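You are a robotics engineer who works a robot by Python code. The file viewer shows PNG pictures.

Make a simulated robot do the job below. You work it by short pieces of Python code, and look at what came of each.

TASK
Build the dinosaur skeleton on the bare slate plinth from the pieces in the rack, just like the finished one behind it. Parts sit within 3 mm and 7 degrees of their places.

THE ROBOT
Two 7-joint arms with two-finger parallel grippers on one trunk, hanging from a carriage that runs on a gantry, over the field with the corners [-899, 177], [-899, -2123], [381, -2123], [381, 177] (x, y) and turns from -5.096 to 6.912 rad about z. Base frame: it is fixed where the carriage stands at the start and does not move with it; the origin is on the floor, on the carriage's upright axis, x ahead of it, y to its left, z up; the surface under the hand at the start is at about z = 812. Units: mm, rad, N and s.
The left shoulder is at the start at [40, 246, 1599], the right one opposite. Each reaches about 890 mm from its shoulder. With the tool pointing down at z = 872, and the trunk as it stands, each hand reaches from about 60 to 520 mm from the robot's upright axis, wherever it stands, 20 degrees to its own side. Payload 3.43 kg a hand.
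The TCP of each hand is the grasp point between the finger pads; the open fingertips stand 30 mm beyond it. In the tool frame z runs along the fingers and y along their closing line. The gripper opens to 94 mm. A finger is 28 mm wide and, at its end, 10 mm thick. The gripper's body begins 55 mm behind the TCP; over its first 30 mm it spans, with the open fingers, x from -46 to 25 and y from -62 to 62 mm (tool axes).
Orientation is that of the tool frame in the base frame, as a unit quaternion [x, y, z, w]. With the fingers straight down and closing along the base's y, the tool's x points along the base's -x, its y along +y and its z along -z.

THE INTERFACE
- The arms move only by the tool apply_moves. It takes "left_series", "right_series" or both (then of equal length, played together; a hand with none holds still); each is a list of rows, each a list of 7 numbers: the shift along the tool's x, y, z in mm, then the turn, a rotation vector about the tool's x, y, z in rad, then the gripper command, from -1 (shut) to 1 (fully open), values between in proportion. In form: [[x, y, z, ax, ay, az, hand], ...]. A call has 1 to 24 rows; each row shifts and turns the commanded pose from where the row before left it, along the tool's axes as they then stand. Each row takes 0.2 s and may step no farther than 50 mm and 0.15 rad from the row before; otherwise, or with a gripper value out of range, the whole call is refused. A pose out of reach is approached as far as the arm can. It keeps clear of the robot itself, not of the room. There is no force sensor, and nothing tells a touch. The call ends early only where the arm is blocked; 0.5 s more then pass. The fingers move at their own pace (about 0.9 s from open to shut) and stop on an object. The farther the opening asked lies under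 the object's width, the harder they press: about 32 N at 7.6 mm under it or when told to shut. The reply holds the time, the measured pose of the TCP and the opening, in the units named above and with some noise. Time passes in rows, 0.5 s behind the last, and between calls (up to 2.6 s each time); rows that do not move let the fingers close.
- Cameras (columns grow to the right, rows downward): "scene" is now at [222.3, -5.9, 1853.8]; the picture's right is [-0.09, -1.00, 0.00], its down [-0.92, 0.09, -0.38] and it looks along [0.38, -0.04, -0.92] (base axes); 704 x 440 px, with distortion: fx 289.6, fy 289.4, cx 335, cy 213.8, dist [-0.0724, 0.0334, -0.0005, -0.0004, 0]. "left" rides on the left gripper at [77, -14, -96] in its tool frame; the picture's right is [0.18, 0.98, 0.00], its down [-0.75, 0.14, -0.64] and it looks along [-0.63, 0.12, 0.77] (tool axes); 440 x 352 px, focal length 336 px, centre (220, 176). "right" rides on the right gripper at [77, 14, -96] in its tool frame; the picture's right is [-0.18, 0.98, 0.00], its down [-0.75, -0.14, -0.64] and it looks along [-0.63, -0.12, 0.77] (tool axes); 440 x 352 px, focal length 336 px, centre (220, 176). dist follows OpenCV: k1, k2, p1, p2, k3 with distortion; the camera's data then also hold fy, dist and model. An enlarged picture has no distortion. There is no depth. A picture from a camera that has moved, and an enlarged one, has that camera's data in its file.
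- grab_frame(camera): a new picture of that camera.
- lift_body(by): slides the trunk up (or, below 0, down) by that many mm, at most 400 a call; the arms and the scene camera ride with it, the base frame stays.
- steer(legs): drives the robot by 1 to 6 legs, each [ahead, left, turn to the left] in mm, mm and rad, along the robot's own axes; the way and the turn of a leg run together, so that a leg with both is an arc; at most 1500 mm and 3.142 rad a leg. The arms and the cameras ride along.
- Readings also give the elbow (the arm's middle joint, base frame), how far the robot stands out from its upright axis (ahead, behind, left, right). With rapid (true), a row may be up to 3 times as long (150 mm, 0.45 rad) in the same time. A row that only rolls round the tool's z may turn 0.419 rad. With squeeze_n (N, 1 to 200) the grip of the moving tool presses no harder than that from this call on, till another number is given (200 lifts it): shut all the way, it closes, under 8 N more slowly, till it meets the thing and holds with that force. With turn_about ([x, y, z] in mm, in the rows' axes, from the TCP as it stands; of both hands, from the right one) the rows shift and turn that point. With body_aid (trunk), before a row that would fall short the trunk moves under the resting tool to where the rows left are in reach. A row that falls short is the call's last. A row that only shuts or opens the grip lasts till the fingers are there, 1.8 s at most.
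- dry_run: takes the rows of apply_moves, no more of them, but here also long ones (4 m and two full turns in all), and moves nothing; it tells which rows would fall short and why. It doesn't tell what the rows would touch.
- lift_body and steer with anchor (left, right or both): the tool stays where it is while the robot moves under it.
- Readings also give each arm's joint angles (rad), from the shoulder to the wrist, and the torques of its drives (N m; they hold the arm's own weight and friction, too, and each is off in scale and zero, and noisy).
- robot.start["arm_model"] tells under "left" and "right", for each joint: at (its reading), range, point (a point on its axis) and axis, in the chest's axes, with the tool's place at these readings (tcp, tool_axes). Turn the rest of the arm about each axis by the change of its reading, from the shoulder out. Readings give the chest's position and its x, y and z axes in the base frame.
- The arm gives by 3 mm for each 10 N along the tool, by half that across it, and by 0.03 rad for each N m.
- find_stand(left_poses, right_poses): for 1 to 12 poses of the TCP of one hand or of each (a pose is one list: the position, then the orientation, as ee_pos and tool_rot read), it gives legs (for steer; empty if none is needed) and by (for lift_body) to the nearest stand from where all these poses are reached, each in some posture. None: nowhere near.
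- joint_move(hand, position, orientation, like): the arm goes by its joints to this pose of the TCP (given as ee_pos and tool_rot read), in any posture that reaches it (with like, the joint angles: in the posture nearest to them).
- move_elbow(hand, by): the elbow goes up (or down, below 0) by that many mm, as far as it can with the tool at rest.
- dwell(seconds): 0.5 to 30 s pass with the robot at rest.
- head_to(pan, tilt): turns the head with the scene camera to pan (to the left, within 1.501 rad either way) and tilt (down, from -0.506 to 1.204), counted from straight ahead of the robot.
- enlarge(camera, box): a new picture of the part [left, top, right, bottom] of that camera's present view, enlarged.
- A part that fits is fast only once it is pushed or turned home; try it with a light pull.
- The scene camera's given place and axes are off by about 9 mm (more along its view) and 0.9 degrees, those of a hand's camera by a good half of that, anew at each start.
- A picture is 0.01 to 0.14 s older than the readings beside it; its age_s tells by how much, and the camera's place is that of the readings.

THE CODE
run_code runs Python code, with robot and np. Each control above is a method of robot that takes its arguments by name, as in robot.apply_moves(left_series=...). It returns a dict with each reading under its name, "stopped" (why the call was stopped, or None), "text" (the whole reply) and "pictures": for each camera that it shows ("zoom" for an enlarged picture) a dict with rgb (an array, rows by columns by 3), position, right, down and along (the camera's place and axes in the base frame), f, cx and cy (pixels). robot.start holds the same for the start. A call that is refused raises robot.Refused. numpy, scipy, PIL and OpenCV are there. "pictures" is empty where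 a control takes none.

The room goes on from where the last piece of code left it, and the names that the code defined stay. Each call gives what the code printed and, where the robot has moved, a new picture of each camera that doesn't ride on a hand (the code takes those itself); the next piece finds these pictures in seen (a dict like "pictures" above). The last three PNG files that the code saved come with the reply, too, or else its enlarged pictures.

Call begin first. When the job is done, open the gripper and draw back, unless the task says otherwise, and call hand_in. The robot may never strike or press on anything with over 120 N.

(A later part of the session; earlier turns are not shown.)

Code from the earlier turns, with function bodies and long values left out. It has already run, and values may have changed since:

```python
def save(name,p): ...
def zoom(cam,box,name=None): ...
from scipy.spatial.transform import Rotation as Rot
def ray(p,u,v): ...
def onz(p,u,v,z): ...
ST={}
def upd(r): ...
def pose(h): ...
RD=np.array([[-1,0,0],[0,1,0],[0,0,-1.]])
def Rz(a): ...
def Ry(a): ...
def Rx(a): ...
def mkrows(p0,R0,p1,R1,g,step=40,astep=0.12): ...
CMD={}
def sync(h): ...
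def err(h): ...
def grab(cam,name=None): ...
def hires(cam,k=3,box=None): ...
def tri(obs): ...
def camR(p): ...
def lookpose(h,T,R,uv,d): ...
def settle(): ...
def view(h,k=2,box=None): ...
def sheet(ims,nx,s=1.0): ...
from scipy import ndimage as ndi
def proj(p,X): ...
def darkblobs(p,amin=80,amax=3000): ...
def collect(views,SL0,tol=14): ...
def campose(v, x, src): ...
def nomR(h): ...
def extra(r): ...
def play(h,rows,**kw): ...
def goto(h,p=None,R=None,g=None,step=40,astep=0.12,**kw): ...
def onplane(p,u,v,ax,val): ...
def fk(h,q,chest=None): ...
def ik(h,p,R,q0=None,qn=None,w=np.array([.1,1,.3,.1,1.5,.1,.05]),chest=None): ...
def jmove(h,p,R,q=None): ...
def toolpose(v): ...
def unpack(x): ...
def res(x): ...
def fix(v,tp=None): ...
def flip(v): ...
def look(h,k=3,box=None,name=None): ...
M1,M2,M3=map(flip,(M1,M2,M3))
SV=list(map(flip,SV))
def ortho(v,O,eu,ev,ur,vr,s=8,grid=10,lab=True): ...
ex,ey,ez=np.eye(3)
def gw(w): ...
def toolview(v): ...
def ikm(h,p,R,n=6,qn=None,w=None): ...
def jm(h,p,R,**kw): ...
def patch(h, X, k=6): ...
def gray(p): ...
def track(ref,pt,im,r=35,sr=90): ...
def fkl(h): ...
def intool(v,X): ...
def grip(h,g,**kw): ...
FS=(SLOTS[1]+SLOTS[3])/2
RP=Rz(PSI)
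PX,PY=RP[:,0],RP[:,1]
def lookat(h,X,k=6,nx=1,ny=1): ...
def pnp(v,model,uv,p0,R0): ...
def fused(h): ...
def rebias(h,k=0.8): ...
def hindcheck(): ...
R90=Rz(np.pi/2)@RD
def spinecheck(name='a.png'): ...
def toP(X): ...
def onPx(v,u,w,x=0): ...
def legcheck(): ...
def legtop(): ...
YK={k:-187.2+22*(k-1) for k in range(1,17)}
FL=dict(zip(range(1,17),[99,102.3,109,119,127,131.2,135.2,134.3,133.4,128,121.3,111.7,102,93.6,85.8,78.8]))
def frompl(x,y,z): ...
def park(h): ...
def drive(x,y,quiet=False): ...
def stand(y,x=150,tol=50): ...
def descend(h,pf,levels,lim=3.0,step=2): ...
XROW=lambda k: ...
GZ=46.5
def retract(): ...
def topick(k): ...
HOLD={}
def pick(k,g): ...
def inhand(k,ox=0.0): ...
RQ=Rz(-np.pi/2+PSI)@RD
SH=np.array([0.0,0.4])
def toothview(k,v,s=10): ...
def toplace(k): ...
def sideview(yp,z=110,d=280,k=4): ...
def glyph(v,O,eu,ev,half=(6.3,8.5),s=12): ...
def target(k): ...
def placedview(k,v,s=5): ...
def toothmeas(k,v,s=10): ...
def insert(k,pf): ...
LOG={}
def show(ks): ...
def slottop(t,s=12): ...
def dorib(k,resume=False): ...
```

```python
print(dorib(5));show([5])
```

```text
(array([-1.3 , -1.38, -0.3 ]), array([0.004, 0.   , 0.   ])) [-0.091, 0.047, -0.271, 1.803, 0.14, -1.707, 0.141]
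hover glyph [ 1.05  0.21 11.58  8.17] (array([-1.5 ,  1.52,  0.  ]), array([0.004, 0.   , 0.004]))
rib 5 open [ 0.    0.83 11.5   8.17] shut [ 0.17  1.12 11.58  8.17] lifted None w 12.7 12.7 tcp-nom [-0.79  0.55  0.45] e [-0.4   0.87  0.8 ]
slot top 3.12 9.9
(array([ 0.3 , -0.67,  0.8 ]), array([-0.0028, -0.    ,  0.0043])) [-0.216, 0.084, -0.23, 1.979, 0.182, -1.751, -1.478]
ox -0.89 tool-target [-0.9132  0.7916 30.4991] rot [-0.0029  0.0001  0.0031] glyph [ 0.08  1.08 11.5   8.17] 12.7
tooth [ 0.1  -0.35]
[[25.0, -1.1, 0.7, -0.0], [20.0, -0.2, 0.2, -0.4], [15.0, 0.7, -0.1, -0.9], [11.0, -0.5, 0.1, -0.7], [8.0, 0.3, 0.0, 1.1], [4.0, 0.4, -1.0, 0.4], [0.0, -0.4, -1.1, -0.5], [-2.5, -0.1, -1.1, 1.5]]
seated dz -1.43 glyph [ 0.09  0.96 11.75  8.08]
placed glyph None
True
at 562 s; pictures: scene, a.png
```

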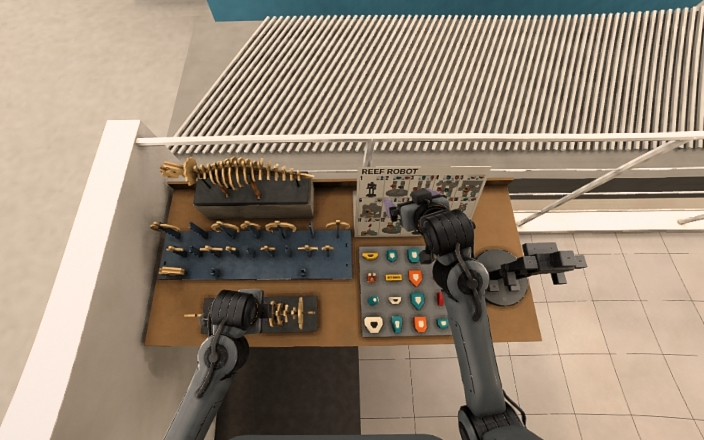

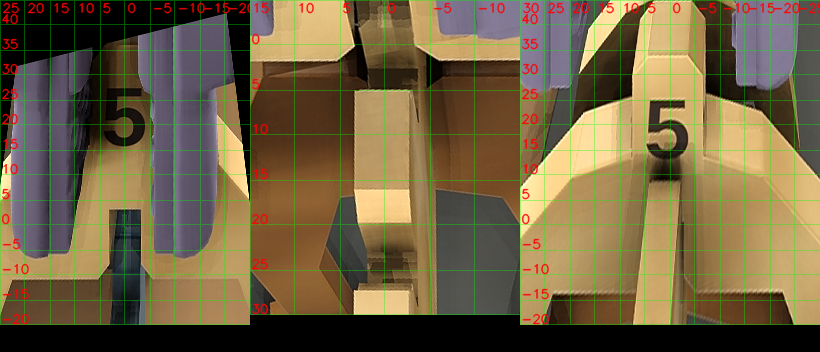

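```python
def many(ks):
    done=[]
    for k in ks:
        done.append(k);print('--',k)
        if not dorib(k): print('STOP at',k);break
    show(done)
many([6,7])
```

```text
-- 6
(array([-1.1 ,  0.11,  0.1 ]), array([0.   , 0.002, 0.002])) [-0.106, 0.054, -0.229, 1.819, 0.211, -1.705, 0.03]
hover glyph [ 0.68 -2.54 11.75  7.92] (array([-0.4 ,  1.11,  0.4 ]), array([0.   , 0.002, 0.004]))
rib 6 open [ 0.08 -1.67 11.67  8.  ] shut [ 0.46 -1.67 11.67  8.08] lifted [ 0.46 -1.62 11.58  8.08] w 12.9 12.9 tcp-nom [ 0.43  1.1  -0.25] e [ 0.3  -1.44  0.2 ]
slot top 0.04 9.8
(array([0.3 , 0.13, 0.2 ]), array([-0.0014, -0.0014, -0.0013])) [-0.22, 0.077, -0.22, 1.979, 0.143, -1.749, -1.457]
ox 0.91 tool-target [ 0.3732 -0.457  33.3038] rot [-0.0016 -0.0006 -0.0007] glyph [ 0.42 -1.62 11.75  8.  ] 12.9
tooth [ 0.8  -1.35]
CHECK place
STOP at 6
at 589 s; pictures: scene, a.png
```

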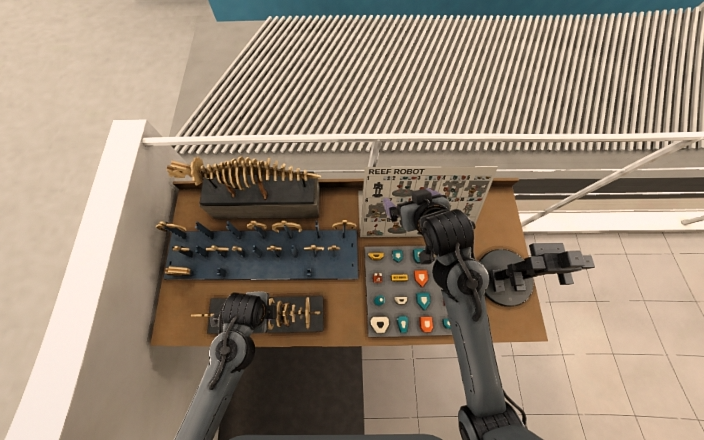

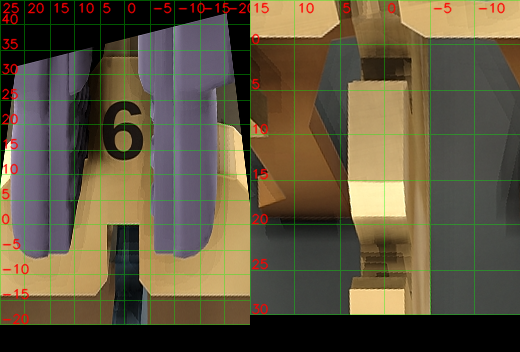

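```python
pf=HOLD[6]['pf']
for dz in (36,32,29):
    goto('left',pf+[0,0,dz],step=3);v=look('left',4,[165,0,275,176]);print(dz,RP.T@(v['tool'][0]-pf),toothmeas(6,v).round(2),err('left')[0])
save('a.png',toothview(6,v,9))
```

```text
36 [ 0.3377 -0.3534 36.3036] [ 0.7  -0.55] [ 0.5  -0.27 -0.42]
32 [-0.214   0.1121 31.0669] [0.   0.85] [ 0.4  -0.97 -1.62]
29 [-0.3245 -0.5798 29.7847] [ 0.3  -0.75] [ 0.6  -1.07  0.68]
at 593 s; pictures: scene, a.png
```

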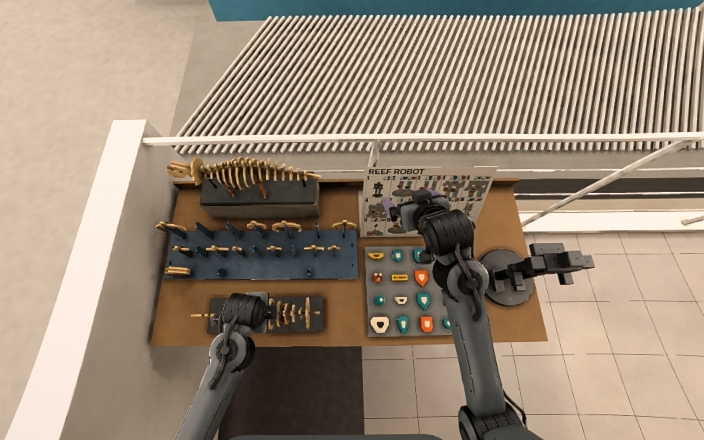

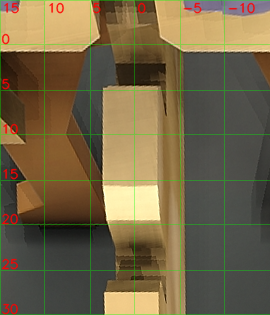

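```python
def toothmeas(k,v,s=10):
    O=frompl(0,YK[k],FL[k]+13.0);ev=PY+ez*(FL[k+1]-FL[k])/22
    im=ortho(v,O,PX,ev,(7,-7),(2,20),s,0).astype(float);g=im[...,1]-0.6*im[...,2]
    a=ndi.gaussian_filter1d(g[6*s:12*s].mean(0),1.5,order=1);i=int(np.argmax(a[s:7*s]))+s
    lat=7-(i+.5)/s-3-0.35
    b=ndi.gaussian_filter1d(im[:,5*s:8*s,1].mean(1),1.5,order=1);j=int(np.argmax(abs(b[int(0.8*s):6*s])))+int(0.8*s)
    return np.array([lat,2+(j+.5)/s-5.3])
SH=np.array([0.2,0.2])
def dorib(k,resume=False):
    if not resume:
        ims=[];LOG[k]=ims
        v,g=topick(k)
        if g is None or abs(g[0])>3 or abs(g[1])>3.8 or (k>9 and g[3]<8): ims.append(v['rgb']);print('CHECK pick');return False
        t1,t2=pick(k,g);ims.append(ortho(t2,[3,0,GZ],ey,-ez,(25,-25),(45,-20),5,5))
    ims=LOG[k];H=HOLD[k];st,c=slottop(H['t']);H['g']=np.array([0,st-2.0]);print('slot top',round(st,2),round(c,1))
    if not 11.5<ST['left_width']<14.5 or c<5 or abs(H['g'][1])>3.5: print('CHECK hold');return False
    pf,v=toplace(k);H['pf']=pf;ims.append(toothview(k,v,9));t1=toothmeas(k,v)
    goto('left',pf+[0,0,28.5],step=3);v=look('left',4,[165,0,275,176]);t2=toothmeas(k,v);tm=(t1+t2)/2;print('tooth',t1.round(2),t2.round(2))
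    if not 11.5<ST['left_width']<14.5 or abs(tm[0]-SH[0])>1.5 or abs(tm[1]-SH[1])>1.6: print('CHECK place');return False
    pf=pf+0.5*(tm[0]-SH[0])*PX+0.3*(tm[1]-SH[1])*PY;H['pf']=pf
    ok,v=insert(k,pf)
    if v is not None: ims.append(placedview(k,v))
    return ok
ok,v=insert(6,target(6)+0.1*PX);LOG[6].append(placedview(6,v))
if ok: many([7])
show([6,7])
```

```text
[[25.0, 0.2, 0.2, 0.3], [20.0, -0.2, -0.8, -0.0], [15.0, 1.2, -0.7, -0.5], [11.0, 1.7, -0.7, 1.0], [8.0, -0.9, -0.4, -0.4], [4.0, 0.5, -1.2, 0.7], [0.0, 0.9, -0.8, -1.3], [-2.5, 1.0, -0.8, 1.1]]
seated dz -0.77 glyph [ 0.38 -1.79 11.92  8.  ]
placed glyph None
-- 7
(array([ 0.8 , -0.34,  0.3 ]), array([0.002, 0.002, 0.   ])) [-0.089, 0.047, -0.279, 1.803, 0.138, -1.705, 0.148]
hover glyph [ 0.18 -0.04 11.58  7.92] (array([ 1.8 , -1.84,  0.9 ]), array([0.   , 0.002, 0.   ]))
rib 7 open [ 0.88 -2.62 11.75  8.08] shut [ 0.5  -2.33 11.83  8.17] lifted [ 0.54 -2.29 11.75  8.08] w 12.7 12.7 tcp-nom [ 1.9   0.3  -0.27] e [-0.6   0.88 -0.4 ]
slot top -0.62 8.5
(array([ 0.2 , -0.23,  0.4 ]), array([0.0028, 0.0029, 0.0015])) [-0.23, 0.072, -0.166, 1.988, 0.157, -1.752, -1.522]
ox 1.85 tool-target [-0.0618 -1.1311 29.9237] rot [0.0032 0.0014 0.0041] glyph [ 0.46 -2.29 11.75  8.08] 12.7
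tooth [-0.3   0.45] [0.1  0.55]
[[25.0, 0.5, -1.8, -0.4], [20.0, 0.9, -1.1, -0.1], [15.0, 0.6, -1.7, -1.6], [11.0, -0.0, -1.8, 0.8], [8.0, 1.5, 1.1, -1.6], [4.0, -0.1, 0.7, 0.1], [0.0, 1.8, 0.1, -0.5], [-2.5, 2.0, 0.2, 1.8]]
seated dz -0.31 glyph [ 0.47 -2.38 11.92  8.  ]
placed glyph [ 0.3  -0.29 11.58  7.67]
at 639 s; pictures: scene, a.png
```

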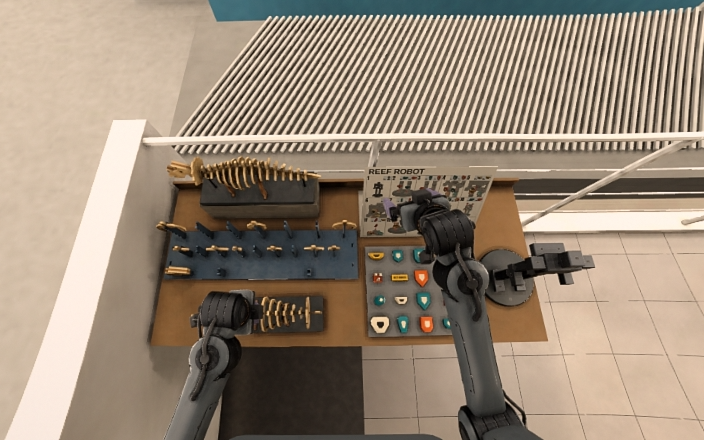

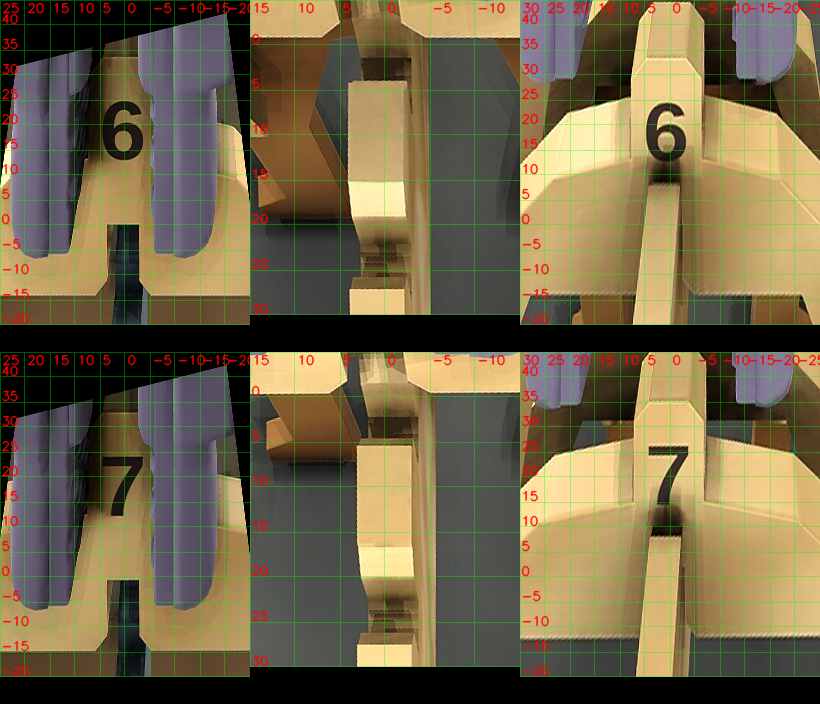

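```python
many([8,9])
```

```text
-- 8
(array([-0.8 ,  0.85,  0.  ]), array([0.002, 0.   , 0.   ])) [-0.106, 0.051, -0.204, 1.815, 0.192, -1.705, 0.019]
hover glyph [-0.45 -0.38 11.58  8.  ] (array([-0.6 , -0.05, -1.  ]), array([ 0.002, -0.002,  0.004]))
rib 8 open [-0.79  0.21 11.58  8.08] shut [ 0.17  0.54 11.58  8.17] lifted [ 0.25  0.5  11.67  8.17] w 13.0 12.9 tcp-nom [-0.18  0.37 -0.53] e [ 0.8 -1.2 -0.8]
slot top 2.88 2.4
CHECK hold
STOP at 8
at 655 s; pictures: scene, a.png
```

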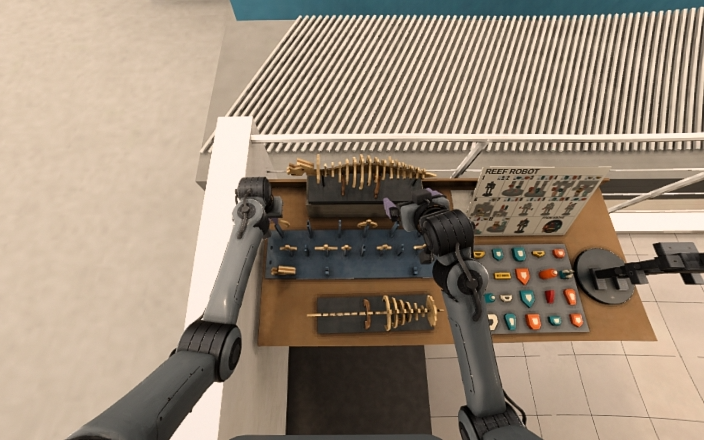

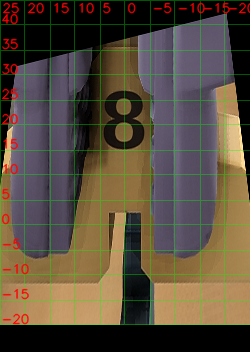

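```python
_st=slottop
def slottop(t):
    st,c=_st(t)
    if c<5:
        g=glyph(t,[3,0,GZ-20.5],ey,-ez,half=(6.0,8.5))
        if g is not None: return g[1]+1.85,9.0
    return st,c
if dorib(8,True): many([9])
show([8,9])
```

```text
slot top 2.35 9.0
(array([-0.4 , -0.01, -0.4 ]), array([-0.0028, -0.0029,  0.0015])) [-0.22, 0.072, -0.202, 1.977, 0.148, -1.747, -1.48]
ox -0.04 tool-target [-0.8914  0.3338 31.31  ] rot [-0.0033 -0.0024  0.0029] glyph [ 0.21  0.46 11.58  8.08] 12.9
tooth [-0.1  -0.15] [ 0.4  -0.25]
[[25.0, 1.0, 1.1, -0.4], [20.0, -0.6, -1.3, 0.7], [15.0, 1.1, -0.9, -0.7], [11.0, 1.0, -0.7, -1.5], [8.0, 0.1, -0.2, 0.3], [4.0, 0.9, 0.1, 0.8], [0.0, 1.8, -0.6, -1.0], [-2.5, 2.0, -0.6, 1.1]]
seated dz -0.43 glyph [ 0.18  0.42 11.67  8.08]
placed glyph [ 1.18 -2.21 11.58  7.92]
-- 9
(array([-0.1 , -0.19, -1.  ]), array([ 0.002,  0.   , -0.004])) [0.005, 0.031, -0.522, 1.709, 0.218, -1.702, 0.304]
hover glyph [-0.91 -0.71 11.58  7.92] (array([-0.5 , -0.69,  0.1 ]), array([ 0.002, -0.002, -0.002]))
rib 9 open [ 0.   -1.25 11.67  8.  ] shut [ 0.33 -1.12 11.58  8.  ] lifted [ 0.38 -1.21 11.58  8.08] w 13.1 13.0 tcp-nom [-0.49  0.62  1.18] e [-0.1   0.02  0.2 ]
slot top 0.62 8.2
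(array([ 0.  , -0.15,  0.5 ]), array([-0.0029,  0.0028,  0.0015])) [-0.208, 0.084, -0.248, 1.97, 0.18, -1.752, -1.471]
ox -0.19 tool-target [-1.0423 -0.0346 31.5997] rot [-0.0013  0.0011  0.0004] glyph [ 0.29 -1.17 11.67  7.92] 13.0
tooth [ 0.2  -0.25] [ 0.   -0.45]
[[25.0, 1.1, 0.2, -0.3], [20.0, 0.4, -0.6, 0.6], [15.0, 0.9, -0.3, 0.2], [11.0, -0.4, -1.0, -1.3], [8.0, -0.3, -1.1, -0.0], [4.0, 0.9, -0.5, -0.3], [0.0, 0.7, -0.6, -0.4], [-2.5, 1.4, 0.2, 0.6]]
seated dz -1.85 glyph [ 0.3  -1.21 11.75  8.  ]
placed glyph [ 0.68 -3.46 11.75  7.92]
at 718 s; pictures: scene, a.png
```

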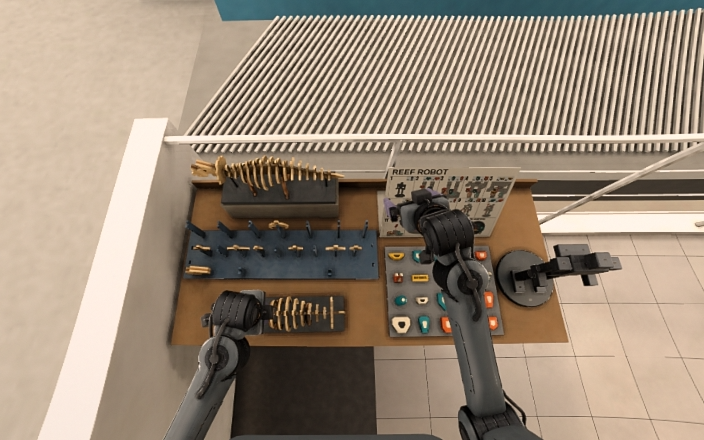

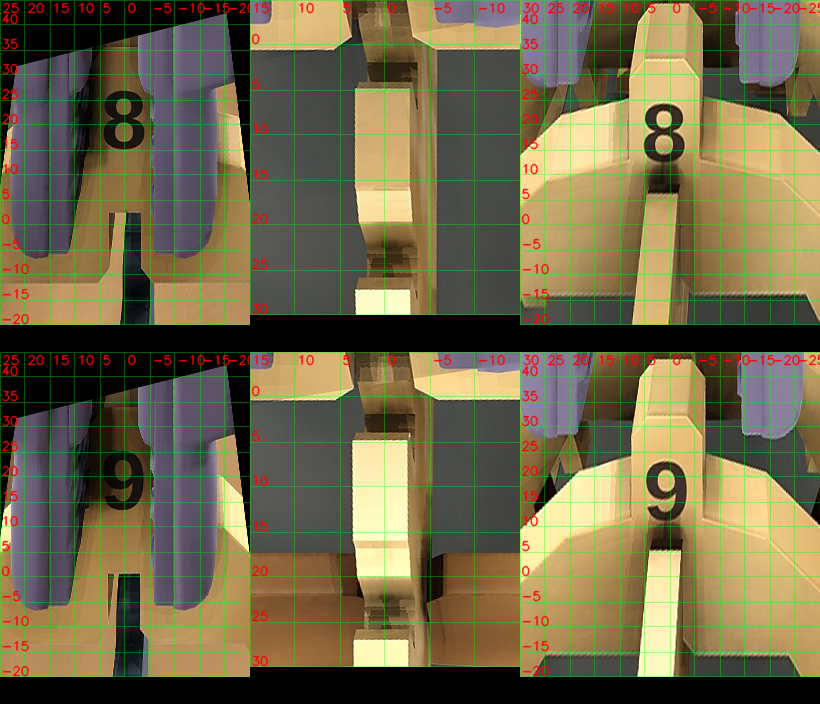

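```python
many([10,11,12])
```

```text
-- 10
(array([ 0.2 ,  0.45, -0.1 ]), array([0.   , 0.002, 0.006])) [-0.105, 0.045, -0.211, 1.812, 0.166, -1.705, 0.049]
hover glyph [ 0.22 -0.46  7.92 11.33] (array([0.4 , 0.05, 0.  ]), array([0.   , 0.   , 0.006]))
rib 10 open [ 0.04  0.71  7.92 11.42] shut [-2.92  0.96  7.92  5.33] lifted [-2.92  1.    8.    5.33] w 12.9 12.8 tcp-nom [-0.95  0.1  -0.77] e [ 0.1  -1.77  1.3 ]
slot top 3.12 9.3
(array([ 0.4 ,  0.55, -0.1 ]), array([-0.    ,  0.0028,  0.0015])) [-0.223, 0.077, -0.183, 1.983, 0.182, -1.752, -1.536]
ox -0.59 tool-target [-1.5041  0.3273 32.1691] rot [-0.0004  0.0005  0.0011] glyph [-2.92  1.    8.    5.33] 12.8
tooth [0.3  0.45] [-0.1  -0.25]
[[25.0, 0.5, -1.3, -0.1], [20.0, 0.1, -0.8, -0.8], [15.0, 1.6, -0.9, -0.4], [11.0, -0.4, -0.8, -2.3], [8.0, -0.5, -1.1, -1.2], [4.0, -0.9, -0.4, 0.2], [0.0, -0.7, -0.3, -1.2], [-2.5, -0.5, -0.3, 0.8]]
seated dz -1.41 glyph [ 0.18  0.96  7.92 11.42]
placed glyph [ 0.34 -1.12  7.92 11.42]
-- 11
(array([-1.2 , -1.07, -0.7 ]), array([0.   , 0.002, 0.   ])) [-0.098, 0.058, -0.237, 1.81, 0.236, -1.709, 0.003]
hover glyph [ 0.18 -0.67  7.83 11.58] (array([-0.2 ,  0.03, -1.3 ]), array([0., 0., 0.]))
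rib 11 open [ 0.25  0.08  7.83 11.67] shut [-3.04  0.29  7.92  5.25] lifted [-3.04  0.29  7.92  5.25] w 12.7 12.6 tcp-nom [ 0.16 -0.59 -0.58] e [-1.6  -0.19 -1.  ]
slot top 2.12 9.7
(array([-0.1 ,  1.36, -0.2 ]), array([-0.0042, -0.0015,  0.0043])) [-0.211, 0.082, -0.241, 1.974, 0.175, -1.752, -1.468]
ox 0.22 tool-target [ 1.1346 -0.471  29.9405] rot [-0.0031 -0.0006  0.0039] glyph [ 0.17  0.29  7.92 11.67] 12.6
tooth [ 0.3  -1.15] [ 0.   -0.45]
[[25.0, -0.4, -0.4, -0.8], [20.0, -0.5, 0.2, -0.3], [15.0, -0.9, 1.4, -0.4], [11.0, -0.0, 1.5, -1.2], [8.0, -1.1, 0.6, 0.3], [4.0, 0.9, 1.1, -0.1], [0.0, 0.4, -0.0, -1.2], [-2.5, 1.0, 1.6, 2.4]]
seated dz -0.89 glyph [ 0.13  0.29  7.92 11.67]
placed glyph [ 0.84 -0.46  7.75 11.58]
-- 12
(array([-0.3 , -0.73, -0.4 ]), array([ 0.002, -0.002,  0.004])) [-0.093, 0.047, -0.253, 1.803, 0.155, -1.703, 0.105]
hover glyph [ 0.05  0.04  7.92 11.5 ] (array([-0.5 , -1.33,  2.3 ]), array([ 0.002,  0.002, -0.006]))
rib 12 open [-0.71 -0.04  7.92 11.42] shut [-2.96  0.29  7.92  5.42] lifted [-2.96  0.29  7.92  5.42] w 12.9 12.8 tcp-nom [ 0.67  0.07 -0.23] e [ 0.2   1.42 -0.3 ]
slot top 2.21 11.5
(array([-1.2 ,  0.29,  0.5 ]), array([ 0.    ,  0.    , -0.0013])) [-0.213, 0.08, -0.239, 1.976, 0.159, -1.751, -1.459]
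ox 0.34 tool-target [-0.4337  0.4145 30.9139] rot [-0.0011 -0.0006  0.0013] glyph [ 0.08  0.25  8.   11.5 ] 12.8
tooth [ 0.3  -0.15] [ 0.2  -0.55]
[[25.0, 0.3, -1.8, -0.0], [20.0, 0.7, -1.0, 0.3], [15.0, 0.4, -0.4, -0.4], [11.0, -0.3, -0.0, -1.0], [8.0, 0.1, 0.1, -0.4], [4.0, -1.0, -1.6, 0.4], [0.0, -0.8, -0.2, 0.2], [-2.5, -0.5, -0.1, 2.3]]
seated dz -0.06 glyph [ 0.05  0.25  8.   11.5 ]
placed glyph [-0.12  0.5   7.83 11.33]
at 832 s; pictures: scene, a.png
```

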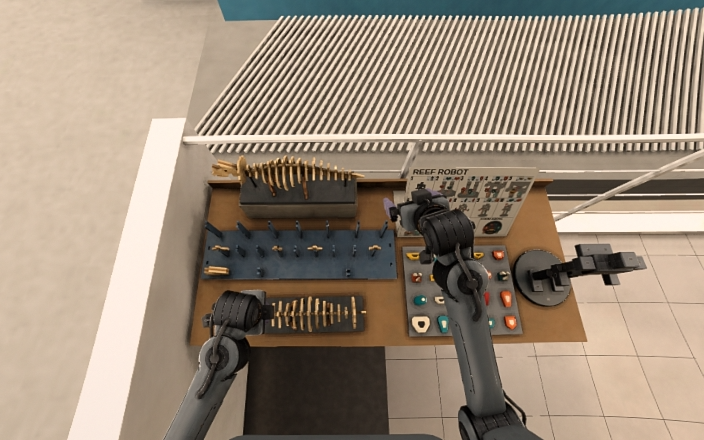

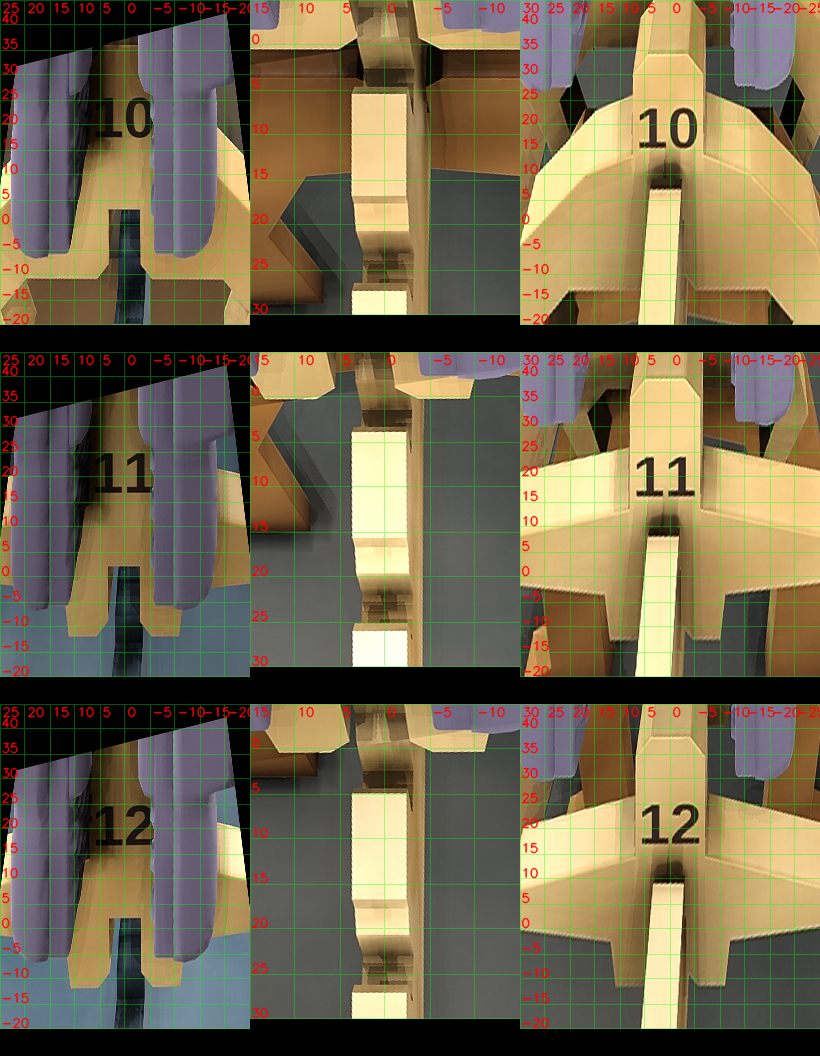

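```python
SH=np.array([0.1,0.0])
many([13,14])
```

```text
-- 13
(array([ 0.7 ,  0.98, -0.6 ]), array([0.   , 0.002, 0.002])) [-0.105, 0.052, -0.222, 1.815, 0.209, -1.705, 0.021]
hover glyph [-0.49  0.17  8.   11.42] (array([0.7 , 0.48, 1.2 ]), array([-0.004,  0.004,  0.004]))
rib 13 open [ 0.67 -3.42  8.   11.67] shut [-2.54 -3.21  8.08  5.58] lifted [-2.58 -3.25  8.    5.5 ] w 12.9 12.8 tcp-nom [ 1.13 -0.41  2.03] e [ 0.5  -0.43  1.4 ]
slot top -1.54 8.6
CHECK hold
STOP at 13
at 847 s; pictures: scene, a.png
```

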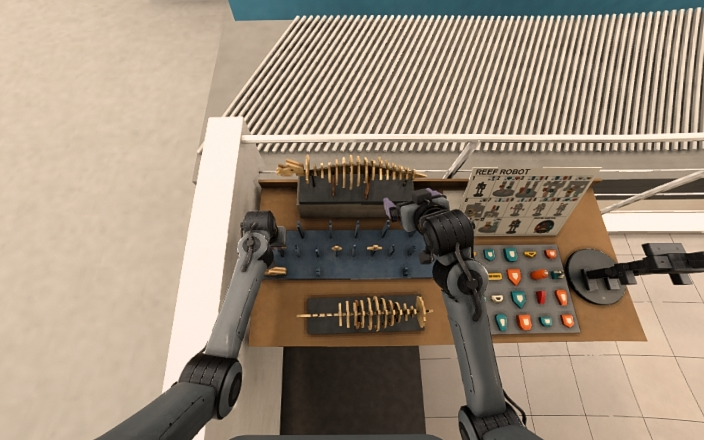

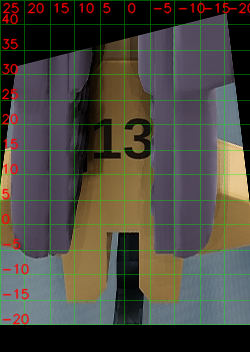

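```python
def dorib(k,resume=False):
    if not resume:
        ims=[];LOG[k]=ims
        v,g=topick(k)
        if g is None or abs(g[0])>3 or abs(g[1])>3.8 or (k>9 and g[3]<8): ims.append(v['rgb']);print('CHECK pick');return False
        t1,t2=pick(k,g);ims.append(ortho(t2,[3,0,GZ],ey,-ez,(25,-25),(45,-20),5,5))
    ims=LOG[k];H=HOLD[k];st,c=slottop(H['t']);H['g']=np.array([0,st-2.0]);rs=H['g'][1]+H['d'][2]+1.6*H['d'][0];print('slot top',round(st,2),round(c,1),'residual',round(rs,2))
    if not 11.5<ST['left_width']<14.5 or c<5 or abs(rs)>2.5: print('CHECK hold');return False
    pf,v=toplace(k);H['pf']=pf;ims.append(toothview(k,v,9));t1=toothmeas(k,v)
    goto('left',pf+[0,0,28.5],step=3);v=look('left',4,[165,0,275,176]);t2=toothmeas(k,v);tm=(t1+t2)/2;print('tooth',t1.round(2),t2.round(2))
    if not 11.5<ST['left_width']<14.5 or abs(tm[0]-SH[0])>1.5 or abs(tm[1]-SH[1])>1.6: print('CHECK place');return False
    pf=pf+0.5*(tm[0]-SH[0])*PX+0.3*(tm[1]-SH[1])*PY;H['pf']=pf
    ok,v=insert(k,pf)
    if v is not None: ims.append(placedview(k,v))
    return ok
if dorib(13,True): many([14])
show([13,14])
```

```text
slot top -1.54 8.6 residual 0.3
(array([-0.2 ,  1.09, -0.1 ]), array([-0.0043,  0.0014,  0.0029])) [-0.22, 0.082, -0.232, 1.981, 0.171, -1.751, -1.466]
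ox 1.04 tool-target [-0.81   -0.2226 31.7283] rot [-0.0033  0.0008  0.0028] glyph [ 0.42 -3.25  8.   11.5 ] 12.8
tooth [-1.2  -1.65] [-0.8  -0.75]
[[25.0, -0.3, -1.3, 0.0], [20.0, -0.2, 0.2, 1.3], [15.0, 0.3, 0.2, -0.3], [11.0, 0.7, -0.6, -1.3], [8.0, -0.3, 0.4, -0.6], [4.0, -1.0, 0.1, -1.4], [0.0, 0.5, 0.1, 0.3], [-2.5, 1.2, 0.8, 1.0]]
seated dz -1.37 glyph [ 0.43 -3.21  8.08 11.58]
placed glyph [-0.74 -0.58  7.83 11.42]
-- 14
(array([-0.6 , -0.14, -0.4 ]), array([0.   , 0.002, 0.002])) [-0.103, 0.054, -0.227, 1.815, 0.22, -1.705, 0.023]
hover glyph [ 0.3   0.67  7.67 11.67] (array([ 0.  , -0.04, -0.5 ]), array([-0.002,  0.   ,  0.004]))
rib 14 open [-0.33  0.5   7.67 11.67] shut [-2.96  0.67  7.67  5.58] lifted [-2.96  0.71  7.75  5.58] w 13.1 13.0 tcp-nom [-0.72  0.23  0.69] e [-1.2   0.36  0.3 ]
slot top 2.71 11.5 residual 0.25
(array([ 0.1 , -0.74, -0.3 ]), array([0.0014, 0.0014, 0.0043])) [-0.22, 0.077, -0.222, 1.979, 0.14, -1.751, -1.443]
ox -0.8 tool-target [-0.1544 -0.4755 30.3184] rot [0.0006 0.0007 0.0028] glyph [-0.04  0.71  7.75 11.42] 13.0
tooth [ 0.1  -0.25] [-0.4  -0.45]
[[25.0, -0.8, -0.0, -0.3], [20.0, -1.6, 0.1, -1.4], [15.0, -1.3, -0.2, -1.4], [11.0, -0.4, -0.5, -1.5], [8.0, 0.2, -0.6, -0.7], [4.0, 1.2, -0.2, -0.5], [0.0, -1.0, -0.0, -0.3], [-2.5, -0.9, -0.0, 1.9]]
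seated dz -0.67 glyph [-0.03  0.71  7.75 11.33]
placed glyph [-0.28  0.29  7.58 11.67]
at 911 s; pictures: scene, a.png
```

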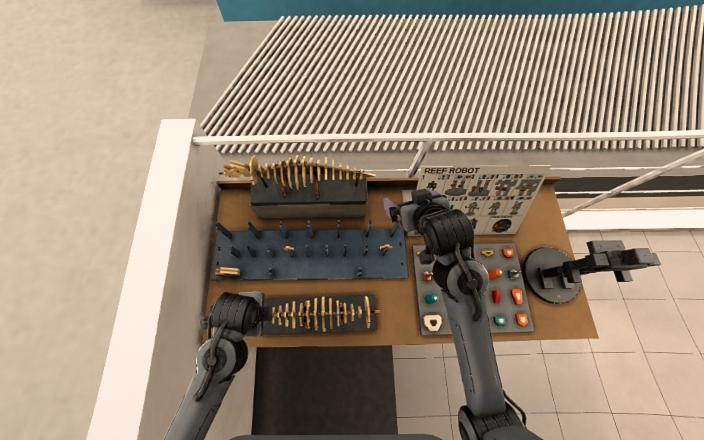

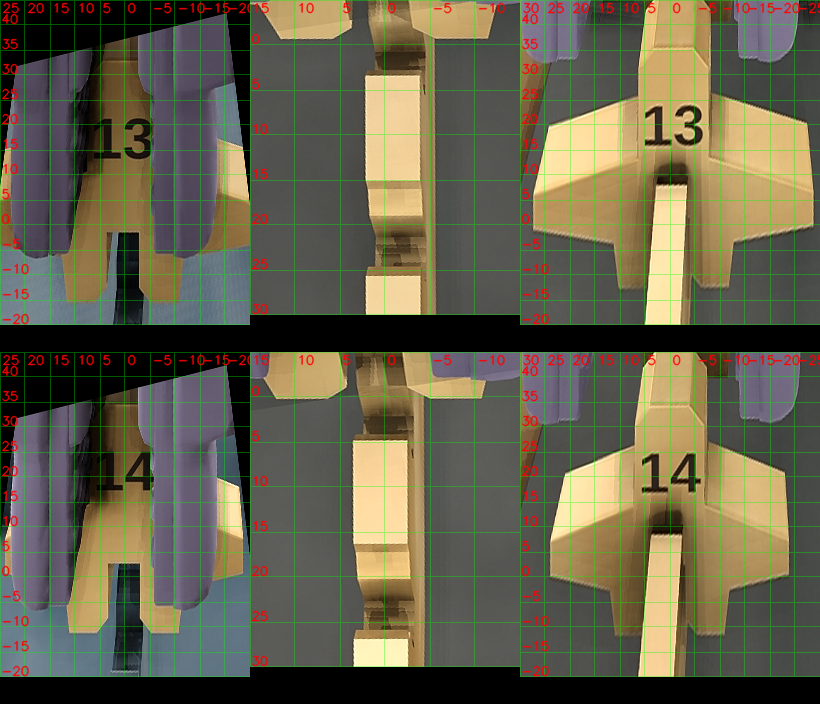

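```python
SH=np.array([-0.2,-0.2])
many([15,16])
```

```text
-- 15
(array([-0.4 , -0.01, -0.2 ]), array([-0.004,  0.   ,  0.   ])) [-0.037, 0.038, -0.438, 1.752, 0.169, -1.702, 0.272]
hover glyph [ 0.38  0.67  7.83 11.5 ] (array([0.1 , 1.89, 1.2 ]), array([0.   , 0.006, 0.002]))
rib 15 open [-0.88 -1.71  7.92 11.75] shut [-2.88 -1.5   8.    5.58] lifted [-2.88 -1.5   8.    5.58] w 12.8 12.8 tcp-nom [ 0.23 -0.19  0.74] e [ 1.4  -0.49  1.5 ]
slot top 0.12 9.6 residual -0.77
(array([ 0.8 , -0.36, -0.8 ]), array([-0.0028, -0.    ,  0.0029])) [-0.213, 0.079, -0.236, 1.974, 0.152, -1.749, -1.456]
ox 0.47 tool-target [-0.3489  1.0233 30.7576] rot [-0.003   0.0001  0.0018] glyph [ 0.25 -1.5   8.   11.83] 12.7
tooth [-0.7  -0.15] [0.2  0.65]
[[25.0, -0.5, 0.8, -0.1], [20.0, 0.5, -0.2, -0.0], [15.0, 0.0, -0.4, -0.5], [11.0, 0.3, -0.2, 0.1], [8.0, 0.8, -0.8, -0.5], [4.0, -0.1, -0.4, -0.1], [0.0, -0.5, 0.9, 0.9], [-2.5, 0.0, 0.8, 1.6]]
seated dz -1.41 glyph [ 0.22 -1.5   8.   11.83]
placed glyph [ 0.18 -2.17  7.83 11.58]
-- 16
(array([-0.2 , -1.06,  0.2 ]), array([ 0.   ,  0.   , -0.002])) [-0.103, 0.047, -0.222, 1.813, 0.171, -1.703, 0.049]
hover glyph [ 0.43  0.21  7.92 11.42] (array([1.2 , 0.74, 0.4 ]), array([0.002, 0.002, 0.   ]))
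rib 16 open [ 0.58 -2.96  8.08 11.67] shut [-2.67 -2.71  8.08  5.33] lifted [-2.67 -2.71  8.08  5.33] w 12.8 12.8 tcp-nom [ 1.35 -0.67  1.25] e [ 1.2  -1.59 -1.4 ]
slot top -0.88 10.9 residual 0.53
(array([ 0.  , -1.25,  0.4 ]), array([-0.0014,  0.0014,  0.0015])) [-0.206, 0.084, -0.241, 1.97, 0.171, -1.754, -1.468]
ox 1.18 tool-target [-0.6406  0.4123 31.6497] rot [-0.0006  0.0007  0.0018] glyph [ 0.42 -2.75  8.   11.5 ] 12.8
tooth [-0.6   0.05] [0.   0.25]
[[25.0, -0.4, -1.2, -0.0], [20.0, -0.1, 0.4, 0.4], [15.0, 0.8, -0.2, -0.3], [11.0, 1.4, -0.1, -0.7], [8.0, -0.1, 0.2, -0.1], [4.0, -0.1, 0.4, -1.1], [0.0, -0.2, -0.4, -0.4], [-2.5, -0.1, -0.5, 1.8]]
seated dz -0.71 glyph [ 0.38 -2.75  8.   11.5 ]
placed glyph [-0.16 -2.5   7.83 11.42]
at 993 s; pictures: scene, a.png
```

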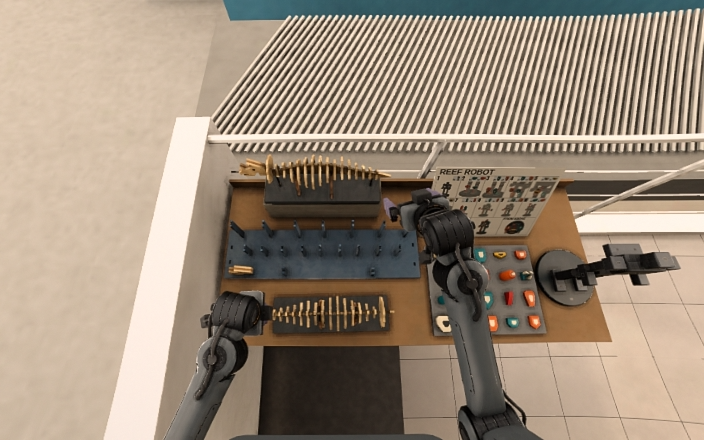

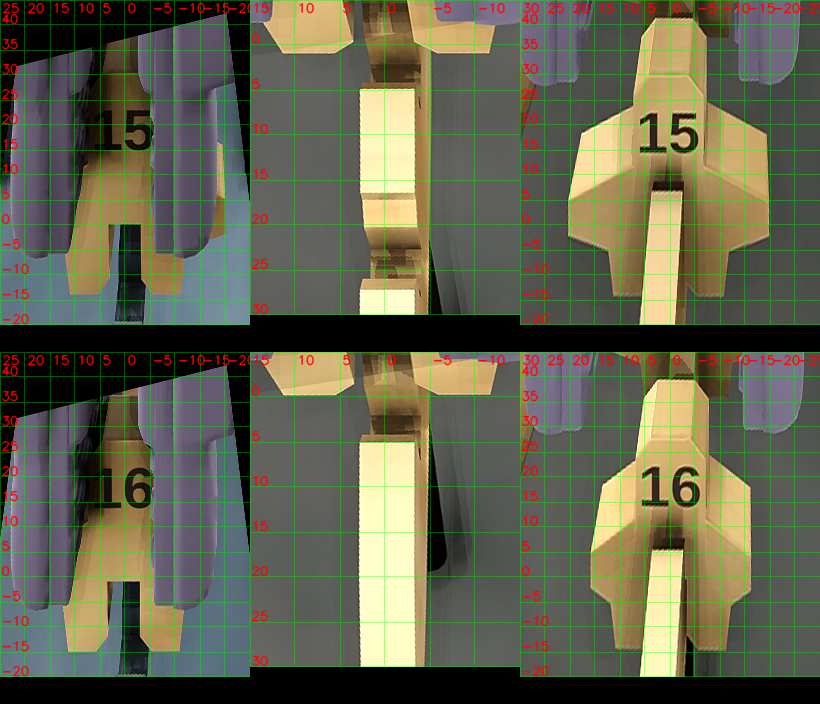

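```python
a=ortho(SV[0],[516.8,0,0],ey,ez,(375,275),(910,810),7,5)
b=ortho(M1,[791,120.5,952.2],ey,ez,(170,70),(176,76),7,5)
save('a.png',np.hstack([a,b]))
print('model spine front end',onplane(M1,600,595,0,797)-[0,120.5,952.2],onplane(M1,607,450,0,797)-[0,120.5,952.2])
print('model skull back-bottom',onplane(M1,758,463,0,791)-[0,120.5,952.2],'throat',onplane(M1,581,444,0,791)-[0,120.5,952.2])
print('rack skull back-bottom',onplane(SV[0],878,829,0,516.8),'throat',onplane(SV[0],746,820,0,516.8),'block',onz(SV[0],761,914,812.4),onz(SV[0],849,923,812.4))
```

```text
model spine front end [797.     117.0961  82.3633] [797.     117.1216 109.5262]
model skull back-bottom [791.      90.6665 112.5099] throat [791.     120.1465 112.3892]
rack skull back-bottom [516.8    286.3462 845.7293] throat [516.8    316.5805 844.5047] block [518.3963 312.4586 812.4   ] [518.3313 291.1842 812.4   ]
at 993 s; pictures: a.png
```

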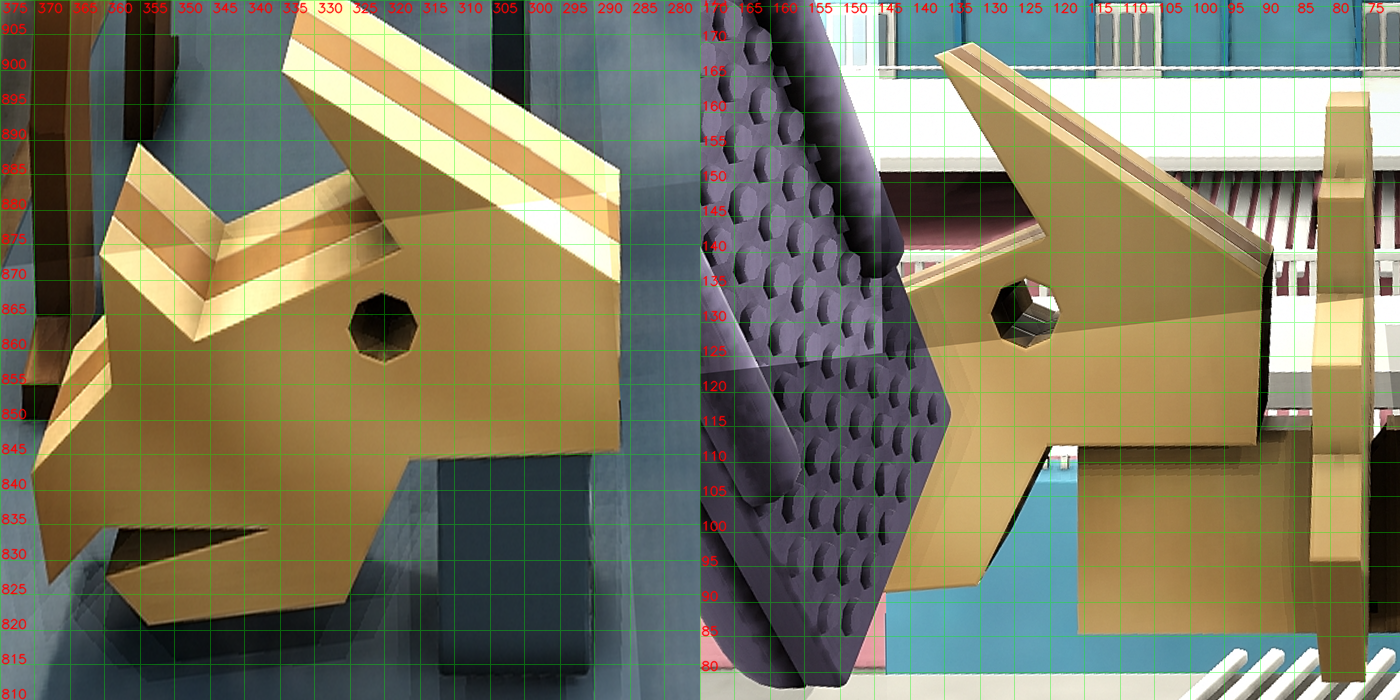

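```python
retract();stand(308)
jm('left',[520,300,1085],R90,n=3)
RK=Rx(-0.04)@R90
S0=np.array([525.8,302.1,845.4]);pk=S0+Rx(-0.04)@np.array([0,6,35]);print(pk)
goto('left',pk+[0,0,70],RK,g=gw(40),step=20);goto('left',pk+[0,0,40],step=10);print(err('left'),ST['left_joint angles'])
K1=look('left',4,[110,0,330,176],'a.png')
```

```text
ik [-0.15  0.06 -0.25  1.86  0.18 -1.7   1.64] 0.0 elbow [ 167.  376. 1260.]
(array([-0.5, -0.2,  0.6]), array([ 0.0028, -0.    ,  0.0028])) [-0.154, 0.066, -0.251, 1.866, 0.187, -1.702, 1.642]
[525.8    309.4948 880.1321]
(array([0.  , 0.51, 0.17]), array([-0.0038,  0.0015,  0.0028])) [-0.068, -0.08, -0.045, 1.293, 0.119, -1.225, 1.497]
at 1003 s; pictures: scene, a.png
```

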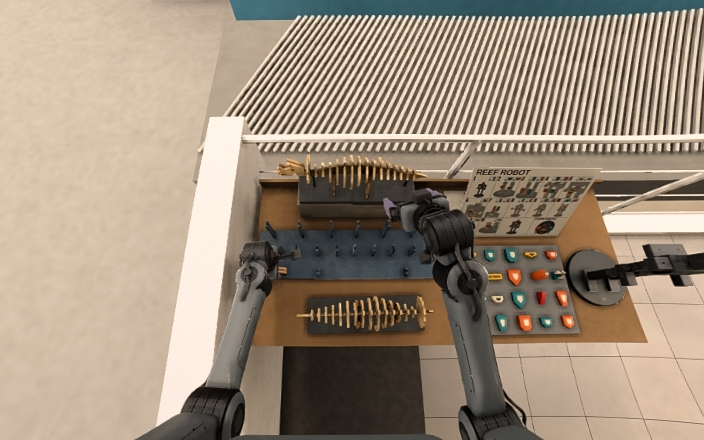

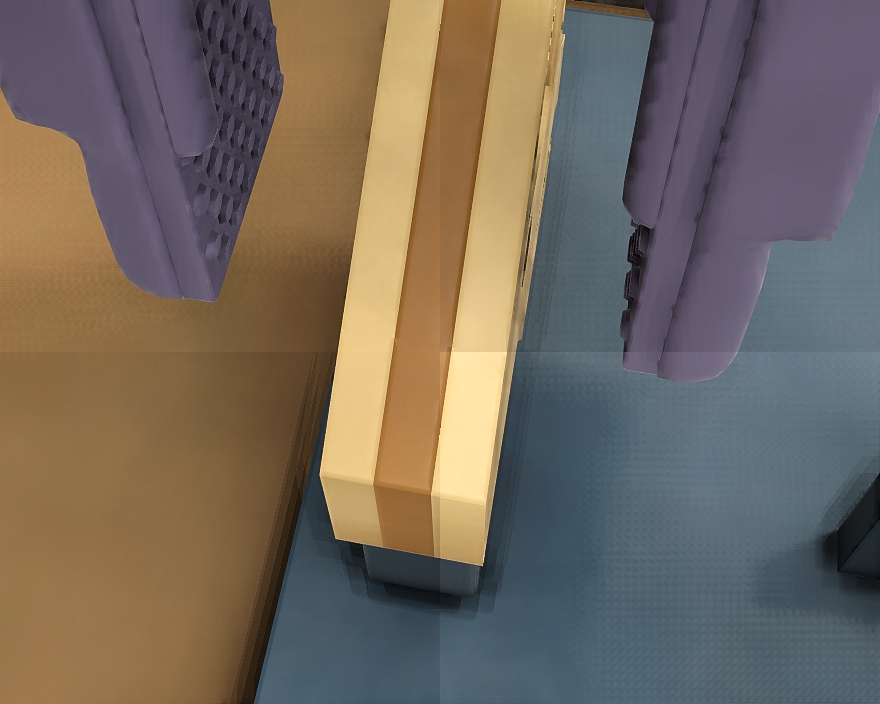

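```python
A,B=onz(K1,320,474,869.8),onz(K1,487,503,869.8);C_,D_=onz(K1,336,540,845.9),onz(K1,482,566,845.9);print(A.round(1),B.round(1),C_.round(1),D_.round(1))
xc=(A[0]+B[0]+C_[0]+D_[0])/4+0.35*0
print(intool(K1,(A+B)/2),intool(K1,(C_+D_)/2))
pk[0]=0.5*xc+0.5*525.8
goto('left',pk,step=8);print(err('left'))
print(grip('left',-1),err('left'))
K2=look('left',4,[110,0,330,176]);print(K2['tool'][0],Rot.from_matrix(K2['tool'][1]@R90.T).as_rotvec())
pl=np.array([pk[0],301.9+6,845.4+35])
goto('left',pl+[0,0,3],R90,step=1,astep=0.01);print(err('left'))
goto('left',pl+[0,0,10],step=1.5);print(err('left'));goto('left',pl+[0,0,30],step=3);print(err('left'),ST['left_width'])
K3=look('left',4,[110,0,330,176]);save('a.png',sheet([K2['rgb'],K3['rgb']],2,0.75))
```

```text
[516.5 286.4 869.8] [535.1 286.5 869.8] [516.6 286.2 845.9] [534.9 286.4 845.9]
[21.4214  0.5957 51.4113] [20.5702  0.6273 75.2969]
(array([-0.89,  0.71, -0.43]), array([-0.0053,  0.0028, -0.0001]))
22.2 (array([-0.49,  0.41, -0.73]), array([-0.0053,  0.0028, -0.0001]))
[525.0355 310.2338 879.6098] [-0.0443  0.0018  0.0001]
(array([ 0.61,  1.7 , -0.2 ]), array([-0.0042, -0.0014,  0.0028]))
(array([-0.29, -0.1 , -0.7 ]), array([-0.0057,  0.    ,  0.0028]))
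(array([-0.89,  0.3 ,  0.8 ]), array([-0.0042, -0.0014,  0.0028])) 22.1
at 1011 s; pictures: scene, a.png
```

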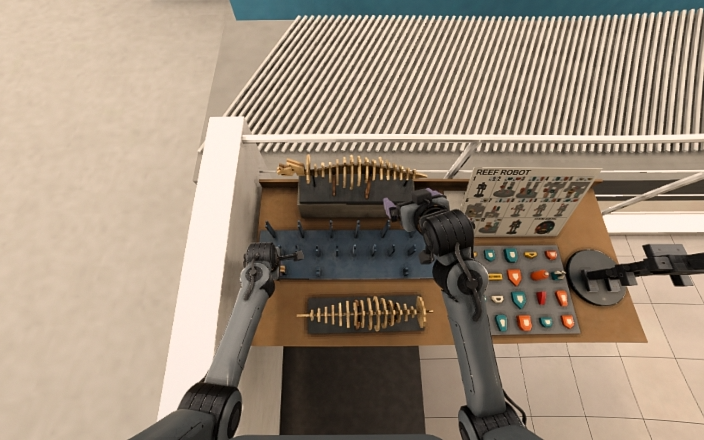

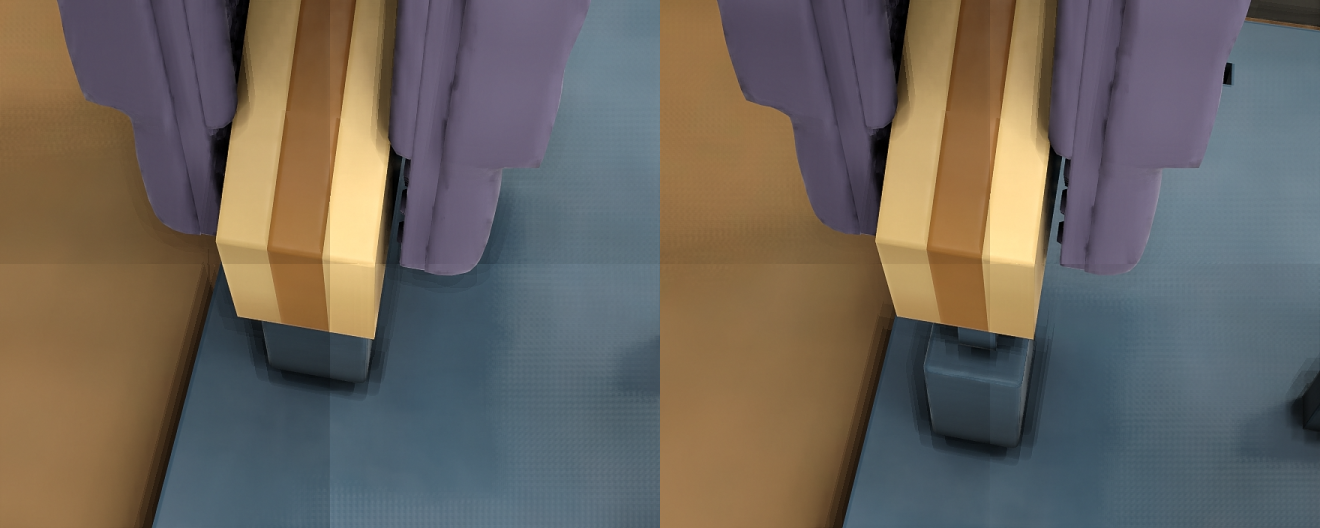

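```python
goto('left',pl+[0,0,110],step=20);goto('left',[510,280,1085],step=25)
drive(80,-320,True);print(ST['left_ee_pos'],ST['left_width'])
pS=frompl(0,-223.2,147.2);print(pS)
jm('left',[480,pS[1],1085],RQ,n=3)
Ro=Rz(0.35)@Ry(-0.66)@RD
po=lookpose('right',frompl(0,-212,125),Ro,(220,130),310);print(po)
q,e=ikm('right',po+[0,-130,50],Ro,qn=[-0.6,0.4,-0.9,1.9,0.6,-0.5,0]);print(q,e)
jmove('right',po+[0,-130,50],Ro,q);goto('right',po,Ro);print(ST['right_joint angles'])
goto('left',pS+[0,0,100],step=25);goto('left',pS+[0,0,40],step=15);goto('left',pS+[0,0,23],step=5);print(err('left'),ST['left_width'])
def skullcheck():
    v=lookat('right',frompl(0,-212,128),6,2,2);w=look('left',4,[165,0,275,176])
    a=ortho(v,FS-3*PX,PY,ez,(-180,-250),(150,100),10,5);b=ortho(v,FS-9.2*PX,PY,ez,(-190,-235),(150,100),10,5)
    save('a.png',np.hstack([a,b]));save('b.png',w);print(RP.T@(w['tool'][0]-pS));return v,w
v,w=skullcheck()
```

```text
[441.6, -169.5, 1086.5] 22.1
[ 388.0803 -176.0876  968.7657]
ik [-0.06  0.04 -0.29  1.77  0.15 -1.7  -1.4 ] 0.0 elbow [ 131.  -82. 1259.]
(array([-0.5 ,  0.39, -1.2 ]), array([0.0042, 0.0015, 0.0071])) [-0.063, 0.03, -0.267, 1.77, 0.075, -1.705, -1.344]
[ 223.8422 -207.882  1025.1736]
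[-0.6724  0.2663 -1.0404  1.9878  0.8652 -0.4859 -0.2822] 0.0027795179789701628
(array([ 0.26, -0.72, -0.17]), array([-0.0023,  0.    , -0.0024])) [-0.693, 0.251, -1.016, 1.988, 0.848, -0.478, -0.297]
[-0.569, -0.106, -1.084, 1.506, 0.878, -0.344, -0.26]
(array([ 0.42, -0.61,  0.53]), array([ 0.0042,  0.0015, -0.0013])) 22.1
[-0.2341  0.1601 23.5191]
at 1030 s; pictures: scene, a.png, b.png
```

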